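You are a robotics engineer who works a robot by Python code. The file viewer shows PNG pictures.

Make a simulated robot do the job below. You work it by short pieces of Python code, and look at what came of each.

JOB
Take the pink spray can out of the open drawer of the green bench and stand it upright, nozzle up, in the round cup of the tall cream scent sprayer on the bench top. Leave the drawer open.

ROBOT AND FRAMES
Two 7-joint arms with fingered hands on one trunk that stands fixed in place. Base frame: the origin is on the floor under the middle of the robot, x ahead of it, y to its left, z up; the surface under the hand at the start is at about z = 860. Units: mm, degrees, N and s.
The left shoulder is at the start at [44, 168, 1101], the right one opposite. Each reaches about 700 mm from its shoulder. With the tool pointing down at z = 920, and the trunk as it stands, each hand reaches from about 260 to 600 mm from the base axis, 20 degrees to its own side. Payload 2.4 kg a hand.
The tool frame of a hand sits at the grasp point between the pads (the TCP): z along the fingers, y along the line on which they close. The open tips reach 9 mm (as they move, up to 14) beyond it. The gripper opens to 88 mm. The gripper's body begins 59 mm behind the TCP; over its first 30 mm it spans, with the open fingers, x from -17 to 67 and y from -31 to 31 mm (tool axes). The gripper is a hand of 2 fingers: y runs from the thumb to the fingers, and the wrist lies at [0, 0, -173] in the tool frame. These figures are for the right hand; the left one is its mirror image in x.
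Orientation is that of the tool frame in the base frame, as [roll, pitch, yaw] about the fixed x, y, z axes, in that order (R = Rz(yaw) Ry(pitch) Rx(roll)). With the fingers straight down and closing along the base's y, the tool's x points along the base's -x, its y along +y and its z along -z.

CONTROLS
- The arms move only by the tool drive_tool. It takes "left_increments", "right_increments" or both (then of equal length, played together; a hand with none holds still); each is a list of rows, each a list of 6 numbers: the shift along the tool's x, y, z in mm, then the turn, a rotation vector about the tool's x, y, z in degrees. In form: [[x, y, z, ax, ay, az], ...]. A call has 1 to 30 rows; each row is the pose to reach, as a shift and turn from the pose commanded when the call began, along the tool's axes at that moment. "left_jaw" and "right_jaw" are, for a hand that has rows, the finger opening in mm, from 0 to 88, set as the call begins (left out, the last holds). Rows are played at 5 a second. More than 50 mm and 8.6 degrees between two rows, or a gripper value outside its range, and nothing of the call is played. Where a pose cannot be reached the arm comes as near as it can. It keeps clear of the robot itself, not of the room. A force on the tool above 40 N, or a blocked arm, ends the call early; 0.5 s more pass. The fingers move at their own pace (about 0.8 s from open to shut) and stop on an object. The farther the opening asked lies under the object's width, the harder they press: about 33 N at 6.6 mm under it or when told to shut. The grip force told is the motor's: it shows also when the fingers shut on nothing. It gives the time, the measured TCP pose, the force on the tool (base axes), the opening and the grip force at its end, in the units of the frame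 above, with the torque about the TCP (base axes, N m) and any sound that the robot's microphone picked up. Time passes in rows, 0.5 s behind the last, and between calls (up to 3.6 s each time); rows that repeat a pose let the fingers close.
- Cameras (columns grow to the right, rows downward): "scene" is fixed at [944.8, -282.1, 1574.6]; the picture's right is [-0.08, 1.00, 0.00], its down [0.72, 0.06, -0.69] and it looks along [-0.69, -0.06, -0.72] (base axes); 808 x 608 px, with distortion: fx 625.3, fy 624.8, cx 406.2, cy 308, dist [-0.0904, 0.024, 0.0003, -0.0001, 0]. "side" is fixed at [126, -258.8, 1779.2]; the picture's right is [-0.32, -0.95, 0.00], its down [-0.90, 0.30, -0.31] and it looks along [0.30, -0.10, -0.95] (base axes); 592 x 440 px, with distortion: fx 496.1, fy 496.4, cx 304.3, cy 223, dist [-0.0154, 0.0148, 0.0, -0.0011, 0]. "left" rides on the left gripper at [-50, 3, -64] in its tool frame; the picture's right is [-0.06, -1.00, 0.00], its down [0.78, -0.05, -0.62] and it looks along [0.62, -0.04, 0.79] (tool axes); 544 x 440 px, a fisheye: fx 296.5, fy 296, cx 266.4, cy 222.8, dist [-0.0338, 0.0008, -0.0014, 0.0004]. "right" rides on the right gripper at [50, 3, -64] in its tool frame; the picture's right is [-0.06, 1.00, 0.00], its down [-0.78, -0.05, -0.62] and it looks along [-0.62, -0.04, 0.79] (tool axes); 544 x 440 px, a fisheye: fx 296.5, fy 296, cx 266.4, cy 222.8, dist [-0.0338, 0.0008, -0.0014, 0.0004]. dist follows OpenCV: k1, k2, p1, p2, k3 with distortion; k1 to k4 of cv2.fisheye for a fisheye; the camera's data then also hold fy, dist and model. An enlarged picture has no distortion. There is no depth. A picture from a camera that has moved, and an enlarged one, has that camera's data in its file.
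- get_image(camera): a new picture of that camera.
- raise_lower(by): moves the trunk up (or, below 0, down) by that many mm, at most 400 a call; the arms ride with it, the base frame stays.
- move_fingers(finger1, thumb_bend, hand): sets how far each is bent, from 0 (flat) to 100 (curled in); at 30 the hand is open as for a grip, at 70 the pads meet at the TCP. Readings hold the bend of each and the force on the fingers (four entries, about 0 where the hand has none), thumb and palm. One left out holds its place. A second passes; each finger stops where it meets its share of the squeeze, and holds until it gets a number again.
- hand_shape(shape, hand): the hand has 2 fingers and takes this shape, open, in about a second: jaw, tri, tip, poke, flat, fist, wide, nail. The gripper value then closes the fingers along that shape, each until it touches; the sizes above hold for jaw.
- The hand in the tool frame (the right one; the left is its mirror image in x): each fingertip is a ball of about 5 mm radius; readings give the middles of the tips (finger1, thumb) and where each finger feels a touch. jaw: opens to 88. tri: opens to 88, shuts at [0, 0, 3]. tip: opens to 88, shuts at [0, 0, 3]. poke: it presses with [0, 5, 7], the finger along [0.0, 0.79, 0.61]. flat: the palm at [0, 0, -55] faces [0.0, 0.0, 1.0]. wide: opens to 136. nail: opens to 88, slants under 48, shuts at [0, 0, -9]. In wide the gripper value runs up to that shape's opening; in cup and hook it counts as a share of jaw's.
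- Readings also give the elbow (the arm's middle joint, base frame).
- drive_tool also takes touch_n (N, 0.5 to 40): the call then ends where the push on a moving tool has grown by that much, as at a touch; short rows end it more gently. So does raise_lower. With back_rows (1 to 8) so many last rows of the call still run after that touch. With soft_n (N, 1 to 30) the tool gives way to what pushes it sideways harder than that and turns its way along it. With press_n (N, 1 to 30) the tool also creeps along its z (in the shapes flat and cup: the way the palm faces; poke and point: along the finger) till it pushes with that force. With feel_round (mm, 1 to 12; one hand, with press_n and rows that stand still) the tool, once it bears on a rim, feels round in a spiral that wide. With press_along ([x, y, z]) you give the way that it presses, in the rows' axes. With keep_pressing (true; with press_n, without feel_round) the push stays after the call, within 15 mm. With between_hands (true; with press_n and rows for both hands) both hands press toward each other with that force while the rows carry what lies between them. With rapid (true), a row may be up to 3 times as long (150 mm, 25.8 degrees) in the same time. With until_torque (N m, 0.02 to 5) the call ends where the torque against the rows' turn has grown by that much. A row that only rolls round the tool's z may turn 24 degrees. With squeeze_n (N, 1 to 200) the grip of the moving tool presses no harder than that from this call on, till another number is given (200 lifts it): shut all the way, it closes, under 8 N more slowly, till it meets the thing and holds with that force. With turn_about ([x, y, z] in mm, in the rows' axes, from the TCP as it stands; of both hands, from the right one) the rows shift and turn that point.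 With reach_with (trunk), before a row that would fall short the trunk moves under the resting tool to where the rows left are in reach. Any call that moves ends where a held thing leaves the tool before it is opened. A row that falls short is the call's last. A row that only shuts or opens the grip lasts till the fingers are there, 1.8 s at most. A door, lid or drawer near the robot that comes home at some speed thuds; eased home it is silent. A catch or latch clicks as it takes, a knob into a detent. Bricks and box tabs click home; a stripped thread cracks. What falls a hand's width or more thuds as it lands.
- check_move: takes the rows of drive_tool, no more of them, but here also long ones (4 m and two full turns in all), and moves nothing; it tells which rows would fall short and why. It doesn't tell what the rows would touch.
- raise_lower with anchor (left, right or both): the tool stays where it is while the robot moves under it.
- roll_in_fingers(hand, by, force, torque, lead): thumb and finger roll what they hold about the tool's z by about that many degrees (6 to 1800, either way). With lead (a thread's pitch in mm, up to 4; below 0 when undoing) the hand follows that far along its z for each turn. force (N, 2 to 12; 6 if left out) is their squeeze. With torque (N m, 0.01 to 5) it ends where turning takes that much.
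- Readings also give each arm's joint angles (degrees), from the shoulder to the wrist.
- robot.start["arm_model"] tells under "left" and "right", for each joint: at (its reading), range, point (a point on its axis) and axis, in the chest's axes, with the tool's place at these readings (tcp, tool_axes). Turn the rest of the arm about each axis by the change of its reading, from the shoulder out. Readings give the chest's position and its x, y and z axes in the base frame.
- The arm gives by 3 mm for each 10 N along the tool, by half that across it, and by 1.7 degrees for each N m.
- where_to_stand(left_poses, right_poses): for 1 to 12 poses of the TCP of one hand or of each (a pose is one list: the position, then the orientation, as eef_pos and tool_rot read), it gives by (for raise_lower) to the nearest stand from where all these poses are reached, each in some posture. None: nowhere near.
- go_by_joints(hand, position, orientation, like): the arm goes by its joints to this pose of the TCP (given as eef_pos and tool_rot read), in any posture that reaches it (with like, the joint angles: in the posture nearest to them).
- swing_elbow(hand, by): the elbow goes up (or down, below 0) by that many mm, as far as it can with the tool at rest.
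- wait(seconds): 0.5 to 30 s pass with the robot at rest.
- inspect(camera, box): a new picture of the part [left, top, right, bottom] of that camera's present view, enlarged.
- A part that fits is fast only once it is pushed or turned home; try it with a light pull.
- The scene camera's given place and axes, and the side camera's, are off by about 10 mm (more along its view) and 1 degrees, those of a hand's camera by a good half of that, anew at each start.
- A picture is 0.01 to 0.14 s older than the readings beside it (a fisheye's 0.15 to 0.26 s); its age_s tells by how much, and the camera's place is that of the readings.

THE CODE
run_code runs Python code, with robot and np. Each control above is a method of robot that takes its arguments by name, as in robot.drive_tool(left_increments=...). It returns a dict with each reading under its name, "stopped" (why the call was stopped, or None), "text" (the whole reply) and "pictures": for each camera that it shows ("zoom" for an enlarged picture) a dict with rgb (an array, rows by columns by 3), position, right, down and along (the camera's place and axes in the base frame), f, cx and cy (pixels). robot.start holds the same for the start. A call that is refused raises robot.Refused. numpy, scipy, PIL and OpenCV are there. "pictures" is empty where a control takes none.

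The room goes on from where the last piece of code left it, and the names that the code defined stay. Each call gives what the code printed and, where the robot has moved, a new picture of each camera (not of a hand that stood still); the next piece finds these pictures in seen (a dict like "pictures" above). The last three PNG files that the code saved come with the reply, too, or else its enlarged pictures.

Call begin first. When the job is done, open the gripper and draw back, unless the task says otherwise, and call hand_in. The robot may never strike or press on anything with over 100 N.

Request:
begin()

```text
The code runs in /workdir/runs/start0.
time: 0.0
left_eef_pos: [357.8, -21.6, 1157.8]
left_tool_rot: [-179.9, -0.2, -180.0]
left_force: [0.7, -0.1, 0.4]
left_torque: [0.01, 0.0, -0.01]
left_finger_gap: 87.8
left_grip_force: 0.1
left_shape: jaw
left_bend: [30.0, 30.0]
left_finger forces: [0.0, 0.0, 0.0, 0.0, 0.0, 0.0]
left_fingertips: [[0.5, 48.8, 2.9], [0.2, -50.5, 3.0]]
left_joint angles: [118.8, 10.9, -70.7, 81.8, -68.6, 115.2, -10.2]
left_elbow: [288.2, 194.1, 1217.5]
right_eef_pos: [313.1, -342.1, 1154.0]
right_tool_rot: [179.9, -0.1, -179.9]
right_force: [-0.2, -0.4, 0.2]
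right_torque: [-0.01, -0.01, 0.01]
right_finger_gap: 88.0
right_grip_force: 0.2
right_shape: jaw
right_bend: [30.0, 30.0]
right_finger forces: [0.0, 0.0, 0.0, 0.1, 0.0, 0.1]
right_fingertips: [[0.4, 49.0, 3.5], [-0.5, -48.8, 2.4]]
right_joint angles: [167.2, 68.2, -130.1, 96.1, -63.8, 115.5, 114.9]
right_elbow: [98.1, -410.4, 1208.6]
trunk travel left (down, up): [-332.0, 518.0]
chest position: [27.8, -1.4, 1104.1]
chest axes: [[0.9951, 0.0005, -0.0993], [-0.0004, 1.0, 0.0015], [0.0993, -0.0015, 0.9951]]
at 0 s; pictures: scene, right, left, side
```

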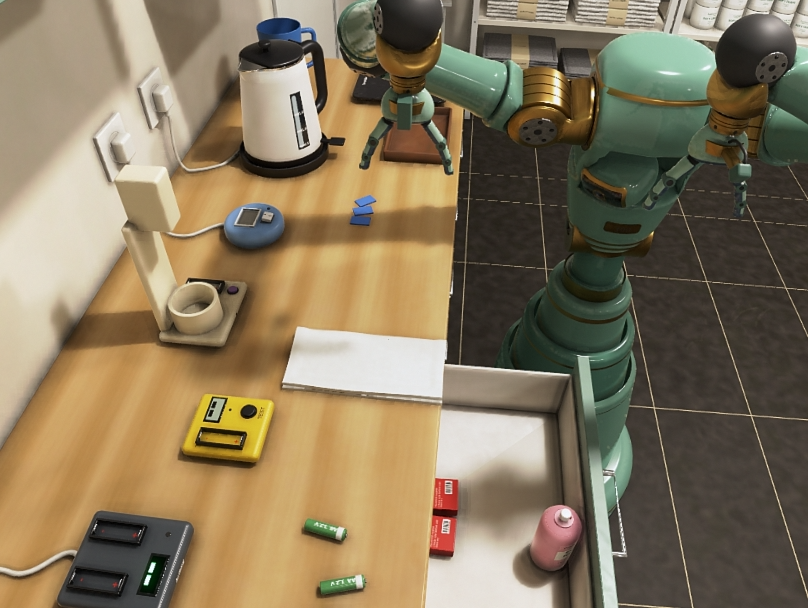

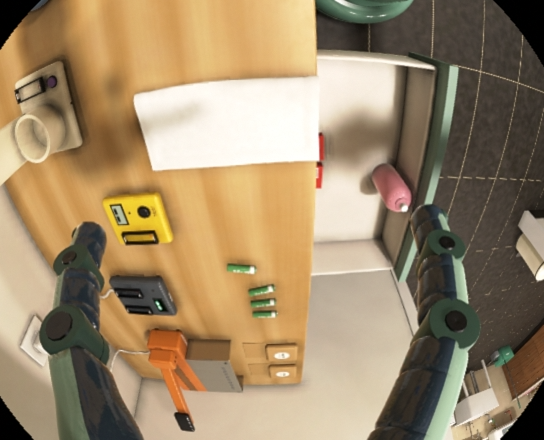

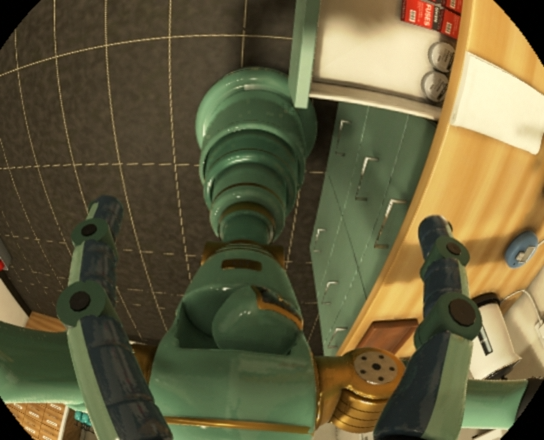

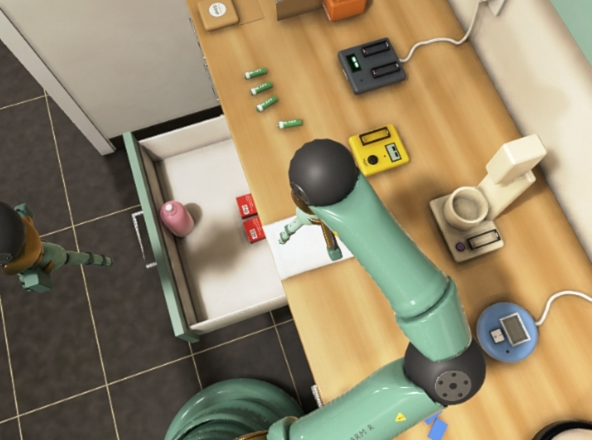

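```python
import numpy as np, cv2, json
from PIL import Image
S=robot.start
print(S.keys())
for k,p in S['pictures'].items():
    print(k,{a:(b if a!='rgb' else b.shape) for a,b in p.items()})
print(json.dumps(S['arm_model'],default=str))
z1=robot.inspect(camera='scene',box=[90,150,290,360])
z2=robot.inspect(camera='scene',box=[490,470,630,600])
z3=robot.inspect(camera='side',box=[410,120,560,270])
for z in (z1,z2,z3):
    print({a:(b if a!='rgb' else b.shape) for a,b in z['pictures']['zoom'].items()})
```

```text
dict_keys(['stopped', 'text', 'time', 'left_eef_pos', 'left_tool_rot', 'left_force', 'left_torque', 'left_finger_gap', 'left_grip_force', 'left_shape', 'left_bend', 'left_finger forces', 'left_fingertips', 'left_joint angles', 'left_elbow', 'right_eef_pos', 'right_tool_rot', 'right_force', 'right_torque', 'right_finger_gap', 'right_grip_force', 'right_shape', 'right_bend', 'right_finger forces', 'right_fingertips', 'right_joint angles', 'right_elbow', 'trunk travel left (down, up)', 'chest position', 'chest axes', 'pictures', 'arm_model'])
scene {'position': array([ 944.8, -282.1, 1574.6]), 'right': array([-0.0824,  0.9966,  0.    ]), 'down': array([ 0.7202,  0.0596, -0.6912]), 'along': array([-0.6889, -0.057 , -0.7226]), 'f': 625.3, 'cx': 406.2, 'cy': 308.0, 'fy': 624.8, 'dist': array([-0.0904,  0.024 ,  0.0003, -0.0001,  0.    ]), 'model': 'radial', 'age_s': 0.02, 'rgb': (608, 808, 3)}
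right {'position': array([ 264.6, -339.8, 1218. ]), 'right': array([0.0594, 0.9983, 0.0011]), 'down': array([ 0.7845, -0.0474,  0.6183]), 'along': array([ 0.6173, -0.0359, -0.7859]), 'f': 296.5, 'cx': 266.4, 'cy': 222.8, 'fy': 296.0, 'dist': array([-0.0338,  0.0008, -0.0014,  0.0004]), 'model': 'fisheye', 'age_s': 0.199, 'rgb': (440, 544, 3)}
left {'position': array([ 407.9,  -17.7, 1221.6]), 'right': array([ 6.200e-02, -9.981e-01, -3.000e-04]), 'down': array([-0.784 , -0.0488,  0.6189]), 'along': array([-0.6177, -0.0381, -0.7855]), 'f': 296.5, 'cx': 266.4, 'cy': 222.8, 'fy': 296.0, 'dist': array([-0.0338,  0.0008, -0.0014,  0.0004]), 'model': 'fisheye', 'age_s': 0.251, 'rgb': (440, 544, 3)}
side {'position': array([ 126. , -258.8, 1779.2]), 'right': array([-0.3196, -0.9476,  0.    ]), 'down': array([-0.9   ,  0.3035, -0.3129]), 'along': array([ 0.2965, -0.1   , -0.9498]), 'f': 496.1, 'cx': 304.3, 'cy': 223.0, 'fy': 496.4, 'dist': array([-0.0154,  0.0148,  0.    , -0.0011,  0.    ]), 'model': 'radial', 'age_s': 0.037, 'rgb': (440, 592, 3)}
{"left": {"at": [118.84, 10.9, -70.67, 81.83, -68.63, 115.15, -10.24], "range": [[-66.0, 170.0], [-23.0, 147.0], [-147.0, 147.0], [2.0, 144.0], [-164.0, 164.0], [-115.0, 115.0], [-172.0, 172.0]], "point": [[16.4, 105.4, 0.0], [16.4, 169.5, -0.1], [86.1, 184.9, 38.5], [248.5, 195.3, 139.0], [281.2, 133.0, 185.7], [301.1, -18.0, 260.6], [306.7, -18.1, 205.9]], "axis": [[-0.0002, -1.0, 0.0015], [-0.4852, 0.0014, 0.8744], [-0.8587, -0.1896, -0.4762], [0.5125, -0.3264, -0.7942], [-0.1173, 0.8897, -0.4413], [0.9789, 0.1784, 0.0995], [-0.1016, 0.0023, 0.9948]], "slides": [false, false, false, false, false, false, false], "tcp": [318.7, -18.4, 88.4], "tool_axes": [[-0.9948, -0.0007, -0.1016], [-0.0005, 1.0, -0.0024], [0.1016, -0.0023, -0.9948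]]}, "right": {"at": [167.22, 68.24, -130.13, 96.12, -63.79, 115.49, 114.87], "range": [[-66.0, 170.0], [-23.0, 147.0], [-147.0, 147.0], [2.0, 144.0], [-164.0, 164.0], [-115.0, 115.0], [-172.0, 172.0]], "point": [[16.4, -102.1, 0.3], [16.4, -166.1, 0.4], [22.9, -241.4, 29.9], [59.7, -409.3, 113.8], [125.8, -403.4, 166.0], [256.6, -338.7, 252.6], [262.2, -338.8, 197.9]], "axis": [[-0.0002, -1.0, 0.0015], [0.9759, -0.0005, -0.218], [0.0807, -0.9282, 0.3631], [-0.6156, 0.2401, 0.7506], [0.7708, 0.3814, 0.5102], [-0.4189, 0.9069, -0.0452], [0.1016, -0.0027, -0.9948]], "slides": [false, false, false, false, false, false, false], "tcp": [274.2, -339.1, 80.4], "tool_axes": [[-0.9948, -0.0008, -0.1016], [-0.0005, 1.0, -0.0027], [0.1016, -0.0027, -0.9948]]}}
{'position': array([ 944.8, -282.1, 1574.6]), 'right': array([-0.0824,  0.9966,  0.    ]), 'down': array([ 0.7202,  0.0596, -0.6912]), 'along': array([-0.6889, -0.057 , -0.7226]), 'f': 1764.0, 'cx': 1027.2, 'cy': 459.1, 'age_s': 0.02, 'rgb': (609, 808, 3)}
{'position': array([ 944.8, -282.1, 1574.6]), 'right': array([-0.0824,  0.9966,  0.    ]), 'down': array([ 0.7202,  0.0596, -0.6912]), 'along': array([-0.6889, -0.057 , -0.7226]), 'f': 2764.4, 'cx': -292.6, 'cy': -722.3, 'age_s': 0.02, 'rgb': (609, 808, 3)}
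{'position': array([ 126. , -258.8, 1779.2]), 'right': array([-0.3196, -0.9476,  0.    ]), 'down': array([-0.9   ,  0.3035, -0.3129]), 'along': array([ 0.2965, -0.1   , -0.9498]), 'f': 1462.9, 'cx': -239.2, 'cy': 304.9, 'age_s': 0.037, 'rgb': (444, 592, 3)}
at 0 s; pictures: 002_zoom.png, 003_zoom.png, 004_zoom.png
```

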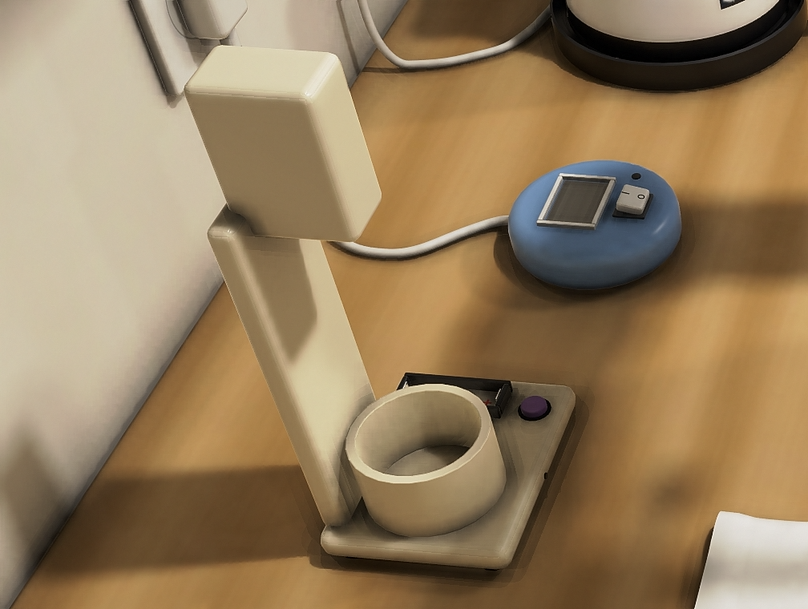

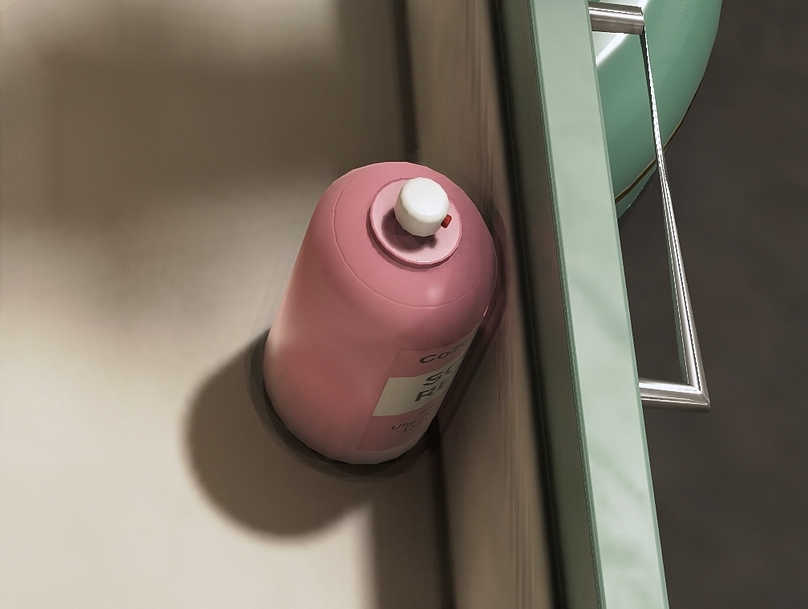

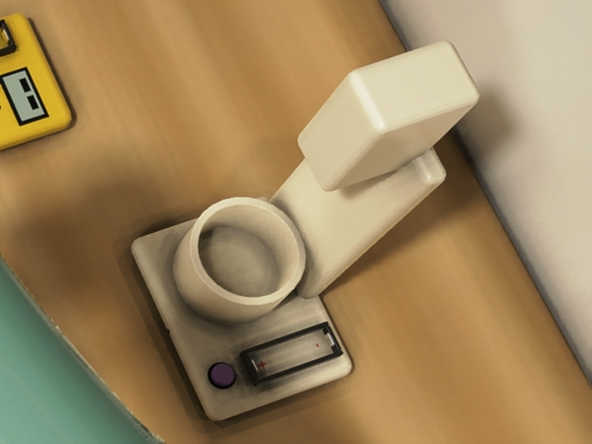

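```python
from scipy.spatial.transform import Rotation as Rot
from scipy.optimize import least_squares
def ray(p,u,v):
    f=p['f']; fy=p.get('fy',f)
    K=np.array([[f,0,p['cx']],[0,fy,p['cy']],[0,0,1.]])
    pt=np.array([[[u,v]]],float)
    if 'dist' in p and p.get('model')=='fisheye':
        x,y=cv2.fisheye.undistortPoints(pt,K,np.array(p['dist'],float))[0,0]
    elif 'dist' in p:
        x,y=cv2.undistortPoints(pt,K,np.array(p['dist'],float))[0,0]
    else:
        x,y=(u-p['cx'])/f,(v-p['cy'])/fy
    d=x*np.array(p['right'])+y*np.array(p['down'])+np.array(p['along'])
    return np.array(p['position'],float),d/np.linalg.norm(d)
def proj(p,P):
    P=np.atleast_2d(np.array(P,float))-p['position']
    c=np.stack([P@p['right'],P@p['down'],P@p['along']],1)
    f=p['f']; fy=p.get('fy',f)
    K=np.array([[f,0,p['cx']],[0,fy,p['cy']],[0,0,1.]])
    if 'dist' in p and p.get('model')=='fisheye':
        r=np.hypot(c[:,0],c[:,1]); th=np.arctan2(r,c[:,2]); k=p['dist']
        td=th*(1+k[0]*th**2+k[1]*th**4+k[2]*th**6+k[3]*th**8)
        return np.stack([f*td*c[:,0]/r+p['cx'],fy*td*c[:,1]/r+p['cy']],1)
    elif 'dist' in p:
        return cv2.projectPoints(c,np.zeros(3),np.zeros(3),K,np.array(p['dist'],float))[0][:,0]
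    return np.stack([f*c[:,0]/c[:,2]+p['cx'],fy*c[:,1]/c[:,2]+p['cy']],1)
def tri(*obs):
    A=np.zeros((3,3));b=np.zeros(3);rs=[]
    for p,u,v in obs:
        o,d=ray(p,u,v);M=np.eye(3)-np.outer(d,d);A+=M;b+=M@o;rs.append((o,M))
    X=np.linalg.solve(A,b)
    return X.round(1),[round(float(np.linalg.norm(M@(X-o))),1) for o,M in rs]
def onz(p,u,v,z):
    o,d=ray(p,u,v);return (o+d*(z-o[2])/d[2]).round(1)
P0=S['pictures']
Z1,Z2,Z3=[z['pictures']['zoom'] for z in (z1,z2,z3)]
z4=robot.inspect(camera='side',box=[120,170,240,270]);Z4=z4['pictures']['zoom']
z5=robot.inspect(camera='right',box=[340,130,450,240]);Z5=z5['pictures']['zoom']
z6=robot.inspect(camera='right',box=[0,50,140,200]);Z6=z6['pictures']['zoom']
print('cup top',tri((Z1,418,432),(Z3,246,251)))
print('button',tri((Z1,535,406),(Z3,222,375)))
print('head top corner +x+y',tri((Z1,308,95),(Z3,355,72)))
print('head top corner -x+y',tri((Z1,335,56),(Z3,381,131)))
print('head top corner +x-y',tri((Z1,188,88),(Z3,448,43)))
print('head top corner -x-y',tri((Z1,218,48),(Z3,478,96)))
print('head bot corner +x+y',tri((Z1,356,238),(Z3,299,141)))
print('head bot corner -x+y',tri((Z1,381,196),(Z3,326,190)))
print('base',tri((Z1,505,562),(Z3,133,243)),tri((Z1,574,388),(Z3,212,418)))
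```

```text
cup top (array([ 330.4, -648.7,  922.7]), [1.4, 1.4])
button (array([ 267.6, -614.6,  883.6]), [0.8, 0.8])
head top corner +x+y (array([ 345.5, -636.5, 1142.2]), [0.2, 0.2])
head top corner -x+y (array([ 313.8, -636.2, 1140.4]), [0.8, 0.8])
head top corner +x-y (array([ 345.6, -687.6, 1142.3]), [1.3, 1.3])
head top corner -x-y (array([ 315. , -687.5, 1142.4]), [0.8, 0.8])
head bot corner +x+y (array([ 344.9, -637.1, 1064.1]), [0.9, 0.9])
head bot corner -x+y (array([ 314.2, -637. , 1064.7]), [0.1, 0.1])
base (array([ 371.5, -602.4,  871.8]), [0.7, 0.7]) (array([ 244.8, -599.7,  876.9]), [0.7, 0.7])
at 0 s; pictures: 005_zoom.png, 006_zoom.png, 007_zoom.png
```

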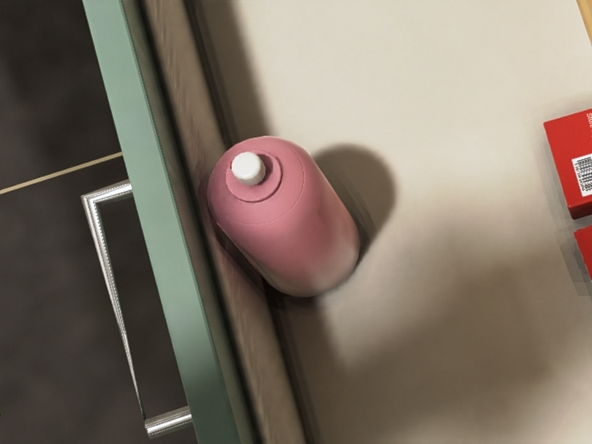

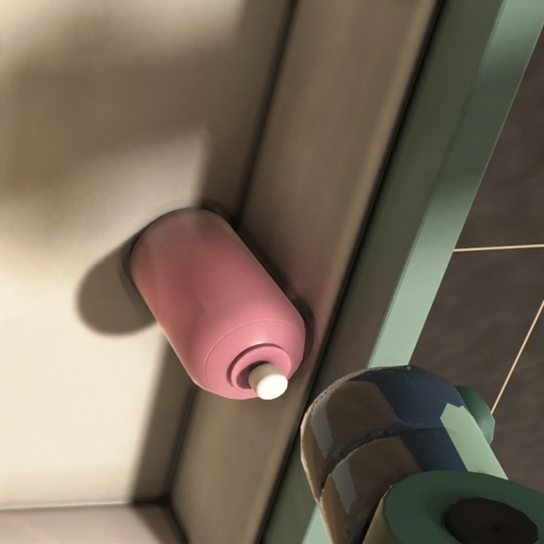

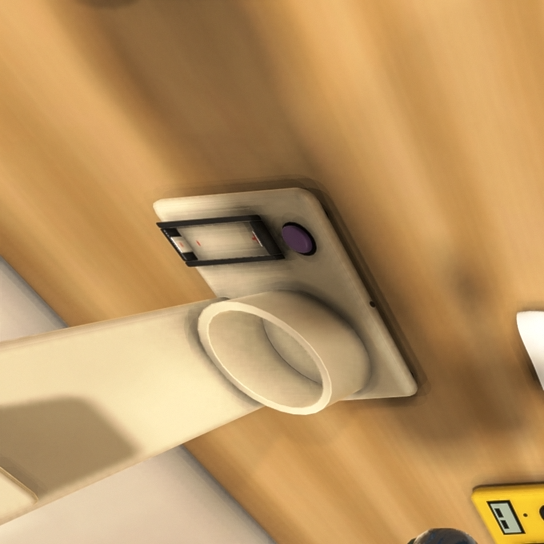

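```python
print('nozzle top',tri((Z2,422,200),(Z4,247,166)),tri((Z2,422,200),(Z4,247,166),(Z5,271,386)))
print('collar',tri((Z2,416,222),(Z4,253,175)))
print('cup top 3',tri((Z1,418,432),(Z3,246,251),(Z6,264,356)))
print('button 3',tri((Z1,535,406),(Z3,222,375),(Z6,296,238)))
print('handle',tri((Z2,706,403),(Z4,86,198)),tri((Z2,640,14),(Z4,149,432)))
# cup rim
for nm,p,pts in [('outer',Z1,[(346,445),(490,420),(425,384),(410,482)]),('inner',Z1,[(355,443),(481,422),(425,390),(410,474)]),('outer',Z3,[(189,245),(304,256),(245,197),(250,305)]),('inner',Z3,[(197,245),(296,256),(245,205),(250,297)])]:
    print(nm,[onz(p,u,v,922.7) for u,v in pts])
sc=P0['scene'];sd=P0['side'];rt=P0['right'];lf=P0['left']
print('front top corner -x',tri((sc,583,357),(sd,193,339)),tri((sc,583,357),(sd,193,339),(rt,450,65)))
print('front top corner +x',tri((sd,127,134),(rt,402,281)))
print('floor corner', tri((sc,556,414),(sd,203,321)))
print('cloth corner',tri((sc,283,388),(rt,153,170)))
```

```text
nozzle top (array([ 558.9, -101.6,  791.8]), [0.6, 0.6]) (array([ 562.5, -103.5,  804.2]), [2.2, 8.4, 7.2])
collar (array([ 559.4, -101. ,  778.3]), [0.7, 0.7])
cup top 3 (array([ 330.2, -649.3,  926.6]), [2.5, 3.5, 4.8])
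button 3 (array([ 269.2, -615.1,  889.2]), [4.1, 2.9, 5.7])
handle (array([591.1, -11.8, 739.9]), [1.7, 1.7]) (array([463.2, -14.2, 742.3]), [2.8, 2.8])
outer [array([ 342.2, -684.2,  922.7]), array([ 318.3, -615.6,  922.7]), array([ 294.5, -658.1,  922.7]), array([ 364.9, -642.9,  922.7])]
inner [array([ 340.4, -680.1,  922.7]), array([ 320.1, -619.8,  922.7]), array([ 299. , -656.6,  922.7]), array([ 359.5, -644.7,  922.7])]
outer [array([ 345.2, -615.1,  922.7]), array([ 315.6, -680.1,  922.7]), array([ 363.6, -661.8,  922.7]), array([ 296.9, -634.7,  922.7])]
inner [array([ 343.6, -619.8,  922.7]), array([ 317.2, -675.3,  922.7]), array([ 358.6, -659.5,  922.7]), array([ 301.7, -636.9,  922.7])]
front top corner -x (array([281.3, -64.2, 787. ]), [16.3, 16.3]) (array([289.5, -64.4, 800.9]), [13.2, 22.0, 10.8])
front top corner +x (array([733.3, -69.8, 839.5]), [7.1, 7.1])
floor corner (array([325.8, -85.1, 685.7]), [7.7, 7.7])
cloth corner (array([ 436.5, -503.1,  866.5]), [5.6, 5.6])
at 0 s; pictures: none, as the robot has not moved
```

```python
def R_of(rpy): return Rot.from_euler('xyz',rpy,degrees=True).as_matrix()
def rpy_of(R): return Rot.from_matrix(R).as_euler('xyz',degrees=True).round(2).tolist()
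def Rzx(z,x):
    z=np.array(z,float);z/=np.linalg.norm(z);x=np.array(x,float);x-=z*(x@z);x/=np.linalg.norm(x)
    return np.stack([x,np.cross(z,x),z],1)
def Rside(yaw,down,cam_up=True):
    a,b=np.radians([yaw,down]);z=[np.cos(a)*np.cos(b),np.sin(a)*np.cos(b),-np.sin(b)]
    return Rzx(z,[0,0,1 if cam_up else -1])
for hand in ('right','left'):
  for x in ([0,1,0],[0,-1,0]):
    R=Rzx([0,0,-1],x)
    try:
        r=robot.where_to_stand(**{hand+'_poses':[[559,-101,745]+rpy_of(R),[559,-101,950]+rpy_of(R)]})
        print(hand,x,r['text'])
    except Exception as e: print(e)
for yaw in (-90,-60):
  for dn in (10,25,40):
    for cu in (True,False):
        R=Rside(yaw,dn,cu)
        r=robot.where_to_stand(right_poses=[[330,-649,995]+rpy_of(R),[330,-649,945]+rpy_of(R),[260,-480,935]+rpy_of(R)])
        print(yaw,dn,cu,r['text'])
for nm,(u,v) in dict(blue1=(360,221),blue2=(366,199),timer=(283,230),cl1=(298,328),cl2=(446,341),cl3=(442,401),cl4=(283,388),yel=(273,403),bat=(325,531),edge1=(458,200),edge2=(425,600),tray=(415,163)).items():
    print(nm,onz(sc,u,v,862))
```

```text
right [0, 1, 0] by: None
right [0, -1, 0] by: None
left [0, 1, 0] by: None
left [0, -1, 0] by: None
-90 10 True by: -100.0
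-90 10 False by: -100.0
-90 25 True by: -100.0
-90 25 False by: -100.0
-90 40 True by: 0.0
-90 40 False by: 0.0
-60 10 True by: 0.0
-60 10 False by: 0.0
-60 25 True by: 0.0
-60 25 False by: 0.0
-60 40 True by: 0.0
-60 40 False by: 0.0
blue1 [  53.3 -440.4  862. ]
blue2 [ -14.2 -438.1  862. ]
timer [  89.8 -575.5  862. ]
cl1 [ 321.5 -500.3  862. ]
cl2 [ 328.9 -273.1  862. ]
cl3 [ 438.9 -274.3  862. ]
cl4 [ 435.6 -498.7  862. ]
yel [ 462.1 -507.   862. ]
bat [ 638.7 -404.1  862. ]
edge1 [ -25.5 -263.8  862. ]
edge2 [ 708.8 -280.8  862. ]
tray [-144.4 -354.2  862. ]
at 0 s; pictures: scene, side
```

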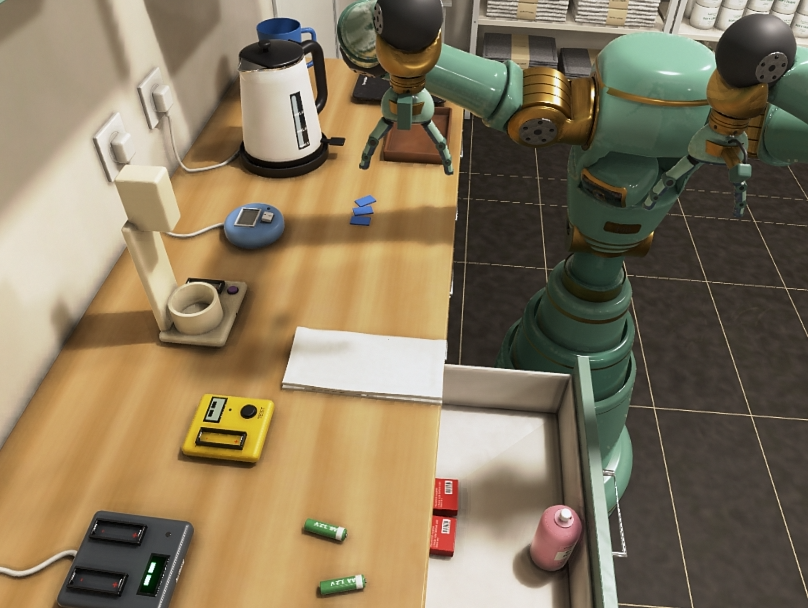

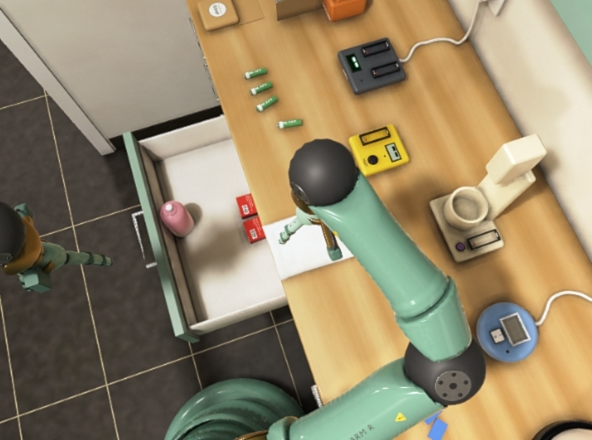

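```python
for hand in ('right','left'):
  for x in ([0,1,0],[0,-1,0]):
    for zz in (745,850,900):
      R=Rzx([0,0,-1],x)
      r=robot.where_to_stand(**{hand+'_poses':[[559,-101,zz]+rpy_of(R)]})
      print(hand,x,zz,r['text'])
AM=S['arm_model']
def fk(hand,q,cp,ca):
    m=AM[hand];T=np.eye(4);pts=[]
    for i in range(7):
        ax=np.array(m['axis'][i]);ax=ax/np.linalg.norm(ax);p=np.array(m['point'][i])
        pts.append(T[:3,:3]@p+T[:3,3])
        Ri=Rot.from_rotvec(ax*np.radians(q[i]-m['at'][i])).as_matrix()
        Ti=np.eye(4);Ti[:3,:3]=Ri;Ti[:3,3]=p-Ri@p
        T=T@Ti
    C=np.array(ca).T
    tcp=T[:3,:3]@np.array(m['tcp'])+T[:3,3]
    R=T[:3,:3]@np.array(m['tool_axes']).T
    return C@tcp+cp,C@R,np.array([C@p+cp for p in pts])
p,R,pts=fk('right',S['right_joint angles'],S['chest position'],S['chest axes'])
print(p,R.round(2),pts.round())
print(np.linalg.norm(pts[3]-pts[1]),np.linalg.norm(pts[5]-pts[3]),np.linalg.norm(pts[5]-p))
```

```text
right [0, 1, 0] 745 by: -300.0
right [0, 1, 0] 850 by: None
right [0, 1, 0] 900 by: None
right [0, -1, 0] 745 by: -300.0
right [0, -1, 0] 850 by: None
right [0, -1, 0] 900 by: None
left [0, 1, 0] 745 by: None
left [0, 1, 0] 850 by: None
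left [0, 1, 0] 900 by: None
left [0, -1, 0] 745 by: None
left [0, -1, 0] 850 by: None
left [0, -1, 0] 900 by: None
[ 308.84671851 -340.43083362 1156.5405086 ] [[-1. -0.  0.]
 [-0.  1. -0.]
 [-0. -0. -1.]] [[  44. -103. 1103.]
 [  44. -167. 1103.]
 [  54. -243. 1131.]
 [  99. -411. 1211.]
 [ 170. -405. 1256.]
 [ 308. -340. 1330.]
 [ 309. -340. 1275.]]
271.8192319305744 251.04204012839313 173.1050425878097
at 0 s; pictures: scene, side
```

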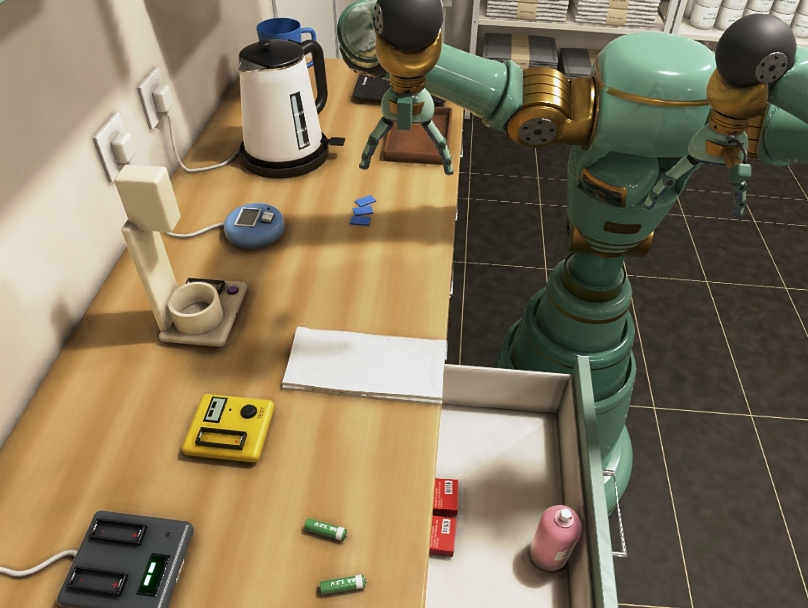

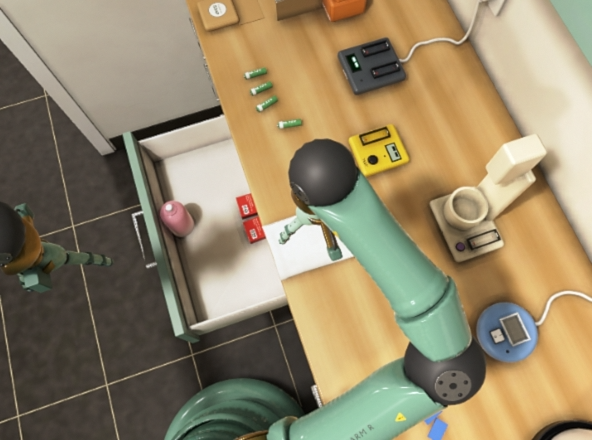

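```python
last=dict(S)
def upd(r):
    global last
    last={**last,**{k:v for k,v in r.items() if k!='pictures'}}
    return r
def pose(h): return np.array(last[h+'_eef_pos'],float),R_of(last[h+'_tool_rot'])
def rows_to(h,wps,step=25,astep=6):
    p0,R0=pose(h);pc,Rc=p0,R0;rows=[]
    for p,R in wps:
        p=pc if p is None else np.array(p,float);R=Rc if R is None else R
        rv=Rot.from_matrix(Rc.T@R).as_rotvec()
        n=int(max(1,np.ceil(np.linalg.norm(p-pc)/step),np.ceil(np.degrees(np.linalg.norm(rv))/astep)))
        for i in range(1,n+1):
            t=i/n;pi=pc+(p-pc)*t;Ri=Rc@Rot.from_rotvec(rv*t).as_matrix()
            rows.append(list(R0.T@(pi-p0))+list(np.degrees(Rot.from_matrix(R0.T@Ri).as_rotvec())))
        pc,Rc=p,R
    return [[round(float(x),3) for x in r] for r in rows]
def st(h='right',r=None):
    l=last
    print('stopped:',l.get('stopped'),'| t',l['time'],'| pos',l[h+'_eef_pos'],'rot',l[h+'_tool_rot'],'F',l[h+'_force'],'T',l[h+'_torque'],'gap',l[h+'_finger_gap'],'grip',l[h+'_grip_force'])
    print('   q',l[h+'_joint angles'],'elbow',l[h+'_elbow'],'chest',l['chest position'],l['chest axes'][0],l.get('trunk travel left (down, up)'))
    for k in l:
        if 'sound' in k: print(k,l[k])
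def chk(h,wps,**k):
    rows=rows_to(h,wps,**k);r=robot.check_move(**{h+'_increments':rows});print(len(rows),r['text']);return r
def mv(h,wps,step=25,astep=6,hold=0,jaw=None,**k):
    rows=rows_to(h,wps,step,astep);rows+= [rows[-1]]*hold
    a={h+'_increments':rows}
    if jaw is not None:a[h+'_jaw']=jaw
    r=upd(robot.drive_tool(**a,**k));st(h);return r
chk('left',[([300,230,1158],None)])
chk('right',[([400,-150,1020],None)])
```

```text
11 every row is in reach
left fingertips at the last pose, as now bent (base frame): [[298.0, 280.0, 1156.0], [298.0, 181.0, 1156.0]]
10 every row is in reach
right fingertips at the last pose, as now bent (base frame): [[398.0, -101.0, 1016.0], [398.0, -199.0, 1017.0]]
at 0 s; pictures: scene, side
```

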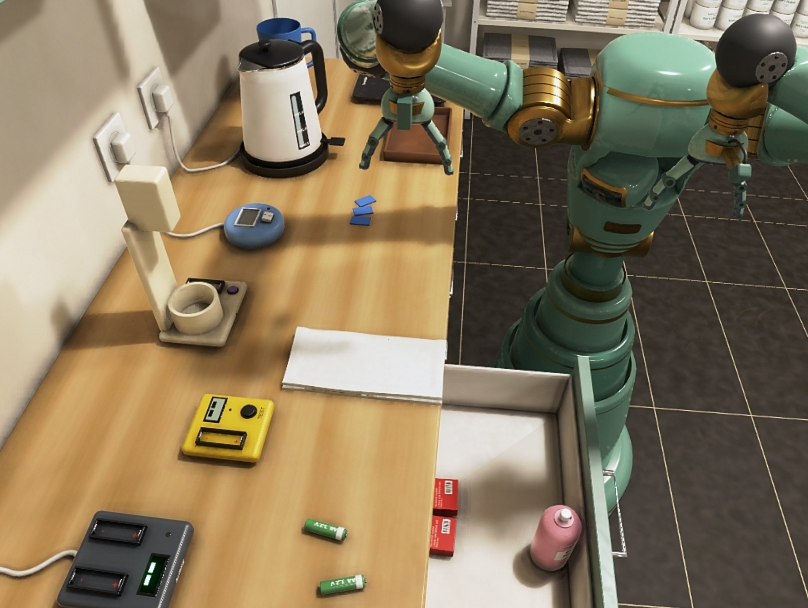

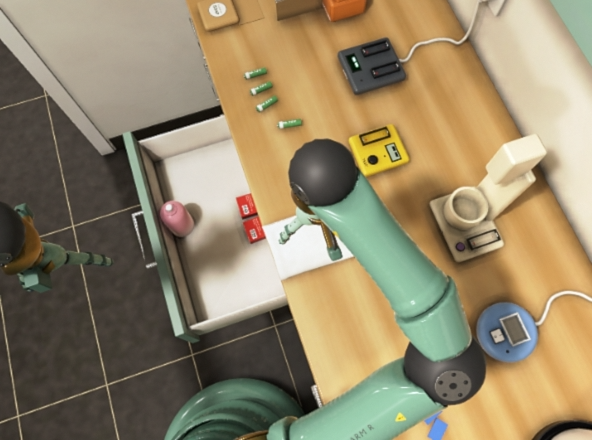

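```python
mv('left',[([300,230,1158],None)])
r=mv('right',[([400,-150,1020],None)])
```

```text
stopped: None | t 3.3 | pos [298.4, 230.6, 1159.1] rot [180.0, -0.2, 179.9] F [0.3, 0.4, -0.3] T [-0.01, 0.01, 0.02] gap 87.8 grip 0.1
   q [142.9, 62.2, -96.0, 109.1, -55.3, 115.7, -36.1] elbow [146.4, 398.5, 1209.5] chest [27.0, -1.2, 1103.2] [0.9951, 0.0001, -0.0984] [-332.0, 518.0]
stopped: None | t 6.7 | pos [400.5, -148.7, 1021.1] rot [179.9, -0.1, -179.9] F [0.1, 0.5, -0.4] T [0.05, 0.0, 0.0] gap 88.0 grip 0.1
   q [133.9, 41.4, -122.0, 103.5, -63.7, 79.9, 141.7] elbow [223.5, -327.5, 1226.8] chest [27.2, 0.3, 1104.4] [0.9951, 0.0, -0.0986] [-332.0, 518.0]
at 7 s; pictures: scene, right, left, side
```

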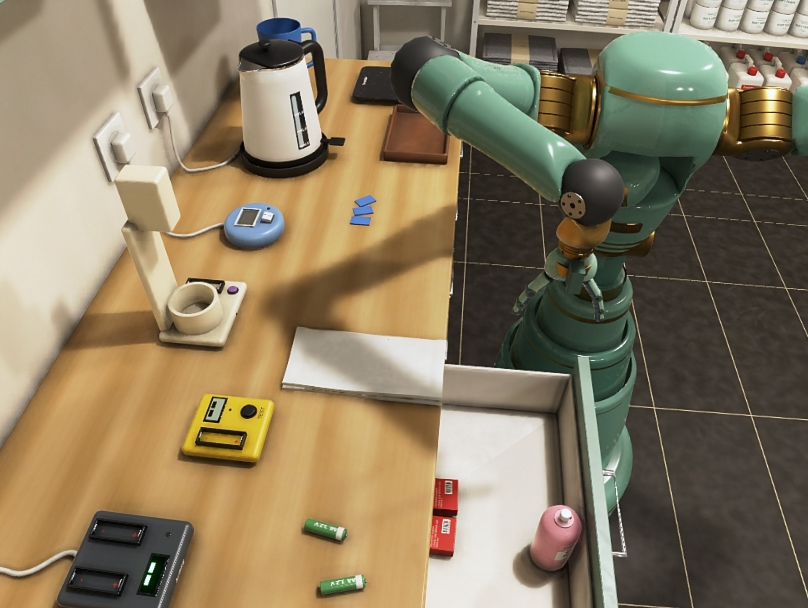

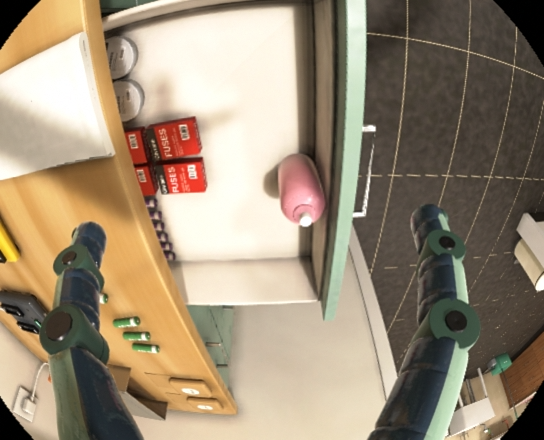

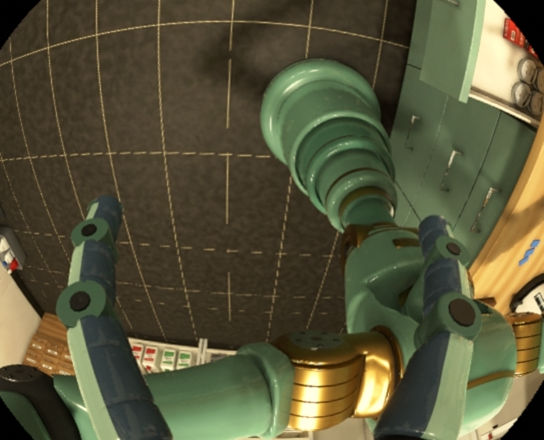

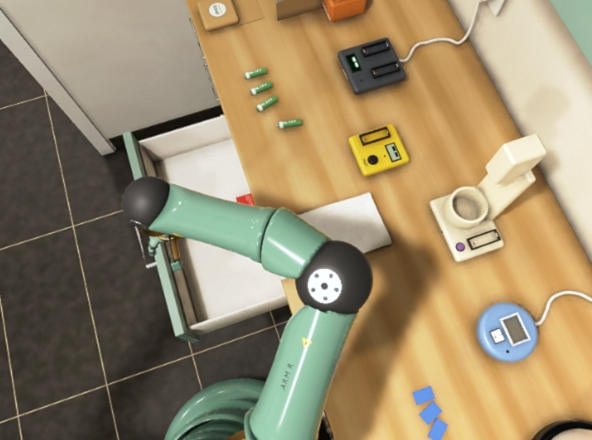

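```python
V1=seen['right']
Z7=robot.inspect(camera='right',box=[250,130,390,270])['pictures']['zoom']
r=upd(robot.raise_lower(by=-100));st('right');st('left')
Z8=robot.inspect(camera='right',box=[250,140,430,320])['pictures']['zoom']
```

```text
stopped: None | t 8.5 | pos [399.4, -151.3, 920.1] rot [179.9, -0.2, 180.0] F [0.1, 0.7, 0.6] T [0.0, -0.01, 0.0] gap 88.0 grip 0.1
   q [117.1, 48.4, -92.6, 108.0, -75.4, 96.6, 150.1] elbow [253.7, -354.6, 1059.1] chest [43.8, -0.8, 1002.3] [0.9865, 0.0, -0.1637] [-232.0, 618.0]
stopped: None | t 8.5 | pos [298.2, 232.3, 1059.1] rot [-179.9, -0.1, -180.0] F [-0.3, -0.3, -0.2] T [0.02, -0.01, 0.0] gap 87.8 grip 0.1
   q [151.4, 63.7, -98.7, 112.0, -52.5, 115.5, -34.7] elbow [154.3, 395.2, 1108.9] chest [43.8, -0.8, 1002.3] [0.9865, 0.0, -0.1637] [-232.0, 618.0]
at 8 s; pictures: scene, right, left, side, 044_zoom.png, 046_zoom.png
```

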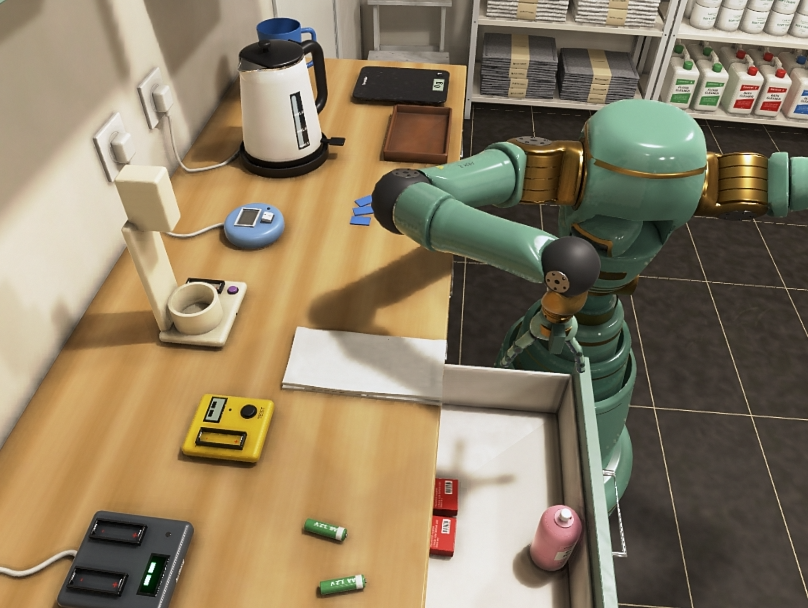

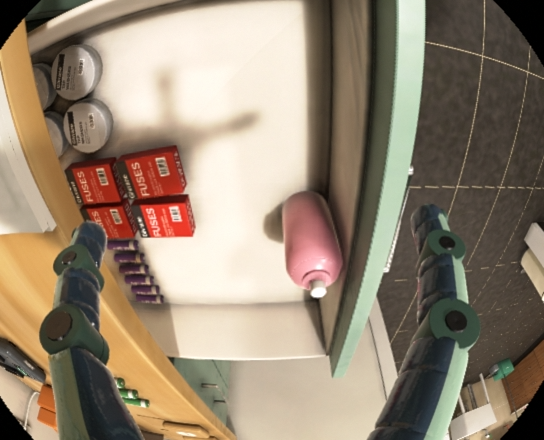

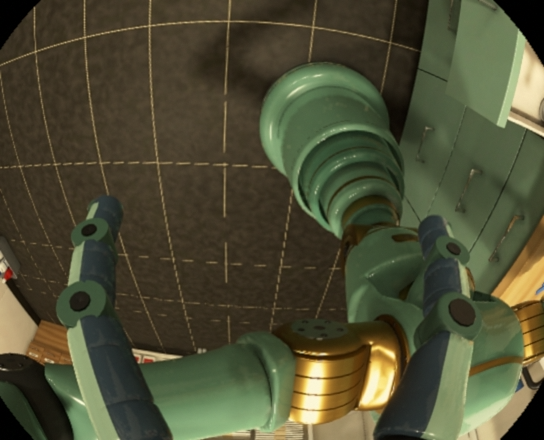

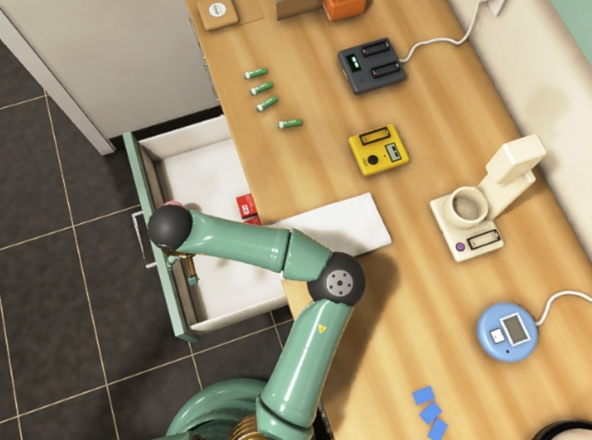

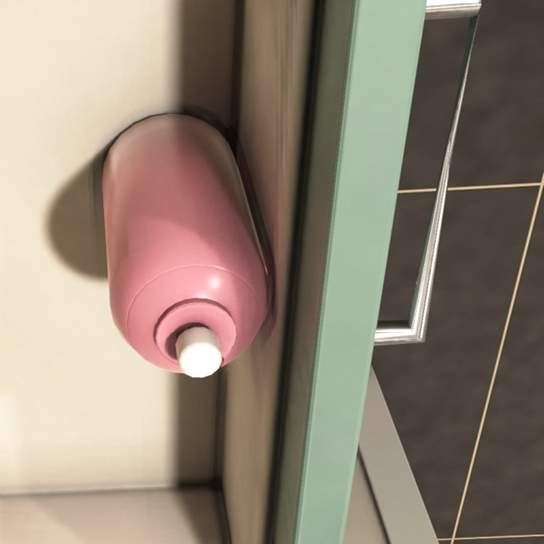

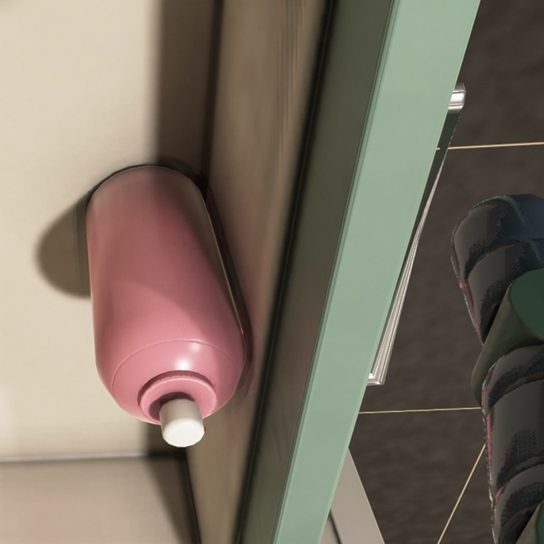

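```python
V2=seen['right']
print('nozzle hand',tri((Z7,200,359),(Z8,183,432)),tri((Z7,200,359),(Z8,183,432),(Z5,271,386)))
print('nozzle all',tri((Z7,200,359),(Z8,183,432),(Z2,422,200),(Z4,247,166)))
print('nozzle scene+hand',tri((Z7,200,359),(Z8,183,432),(Z2,422,200)))
print('front top far corner',tri((V1,329,320),(V2,338,377),(rt,402,281)),tri((V1,329,320),(V2,338,377),(sd,127,134)))
print('floor far corner',tri((Z7,222,482),(Z8,185,452),(Z5,168,502)))
print('wall top far corner',tri((V1,321,301),(V2,329,356),(sd,139,143)))
def circ(c,r,n=60): 
    t=np.linspace(0,2*np.pi,n);return np.stack([c[0]+r*np.cos(t),c[1]+r*np.sin(t),np.full(n,c[2])],1)
def overlay(p,curves,col=(0,255,0)):
    im=np.ascontiguousarray(p['rgb']).copy()
    for c in curves:
        uv=proj(p,c);cv2.polylines(im,[np.round(uv*16).astype(np.int32)],False,col,1,cv2.LINE_AA,4)
    return im
def fitc(p,pts,z):
    Q=np.array([onz(p,u,v,z)[:2] for u,v in pts])
    s=least_squares(lambda a:np.hypot(Q[:,0]-a[0],Q[:,1]-a[1])-a[2],[*Q.mean(0),25]);return s.x.round(1)
for z in (660,670,680,690):
    print('bottom',z,fitc(Z2,[(265,360),(268,398),(300,440),(350,463),(390,461),(425,437)],z),fitc(Z7,[(106,160),(125,130),(170,113),(210,124),(232,148)],z),fitc(Z8,[(88,208),(105,181),(145,166),(185,176),(203,197)],z),fitc(Z4,[(358,236),(355,266),(335,287),(305,296),(275,288)],z))
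for z in (760,770,780,790):
    print('seam',z,fitc(Z2,[(335,215),(345,262),(385,300),(430,306),(470,290),(490,255)],z),fitc(Z7,[(127,320),(145,282),(195,265),(240,279),(261,310)],z),fitc(Z8,[(112,385),(135,350),(175,339),(215,349),(235,375)],z))
```

```text
nozzle hand (array([ 554.4, -114.1,  826.8]), [0.5, 0.5]) (array([ 554.2, -114.1,  827.1]), [0.4, 0.5, 0.2])
nozzle all (array([ 563.1, -108.6,  811.9]), [4.1, 7.5, 6.1, 12.6])
nozzle scene+hand (array([ 568.9, -109.9,  813. ]), [3.4, 2.9, 4.0])
front top far corner (array([743.7, -72.1, 836.5]), [0.7, 0.8, 0.4]) (array([725.5, -72.4, 845.5]), [3.7, 4.5, 6.5])
floor far corner (array([733.7, -85.5, 702.5]), [0.6, 1.0, 1.1])
wall top far corner (array([713.9, -83.8, 817. ]), [2.9, 3.6, 3.9])
bottom 660 [558.1 -99.9  28.7] [ 578.1 -109.5   30. ] [ 586.8 -108.8   31.3] [ 561.  -101.1   27.4]
bottom 670 [ 562.4 -102.    28.3] [ 572.8 -110.3   29.4] [ 579.6 -110.    30.3] [ 557.  -102.5   27. ]
bottom 680 [ 566.6 -104.    28. ] [ 567.5 -111.2   28.7] [ 572.2 -111.2   29.3] [ 553.2 -103.9   26.9]
bottom 690 [ 570.9 -105.9   27.7] [ 562.  -112.    27.9] [ 565.  -112.4   28.3] [ 549.3 -105.3   26.6]
seam 760 [554.2 -98.   23.5] [ 588.1 -108.6   25.8] [ 605.5 -107.    26.9]
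seam 770 [ 558.9 -100.2   23.2] [ 580.9 -109.8   25. ] [ 594.2 -108.8   25.7]
seam 780 [ 563.7 -102.5   22.9] [ 573.6 -110.9   24.2] [ 582.9 -110.7   24.5]
seam 790 [ 568.5 -104.8   22.6] [ 566.3 -112.    23.4] [ 571.6 -112.4   23.3]
at 8 s; pictures: none, as the robot has not moved
```

```python
Rg=Rzx([0,0,-1],[0,-1,0])
c=chk('right',[([500,-150,920],Rg)])
r=mv('right',[([500,-150,920],Rg)],hold=1)
V3=robot.get_image(camera='right')['pictures']['right']
print(proj(V3,[554,-114,827]))
u,v=proj(V3,[554,-114,790])[0]
Z9=robot.inspect(camera='right',box=[int(u-80),int(v-80),int(u+80),int(v+80)])['pictures']['zoom']
```

```text
16 every row is in reach
right fingertips at the last pose, as now bent (base frame): [[452.0, -149.0, 916.0], [551.0, -148.0, 917.0]]
stopped: None | t 12.1 | pos [500.4, -148.5, 921.0] rot [180.0, 0.0, -89.9] F [-0.2, 0.1, 0.2] T [0.0, -0.01, 0.02] gap 88.0 grip 0.0
   q [110.5, 33.2, -88.0, 74.5, -83.2, 100.2, 41.9] elbow [297.6, -290.8, 1045.2] chest [45.8, 0.7, 1002.8] [0.9864, -0.0001, -0.1643] [-232.0, 618.0]
[[185.5122054 174.1290315]]
at 12 s; pictures: scene, right, side, 051_zoom.png
```

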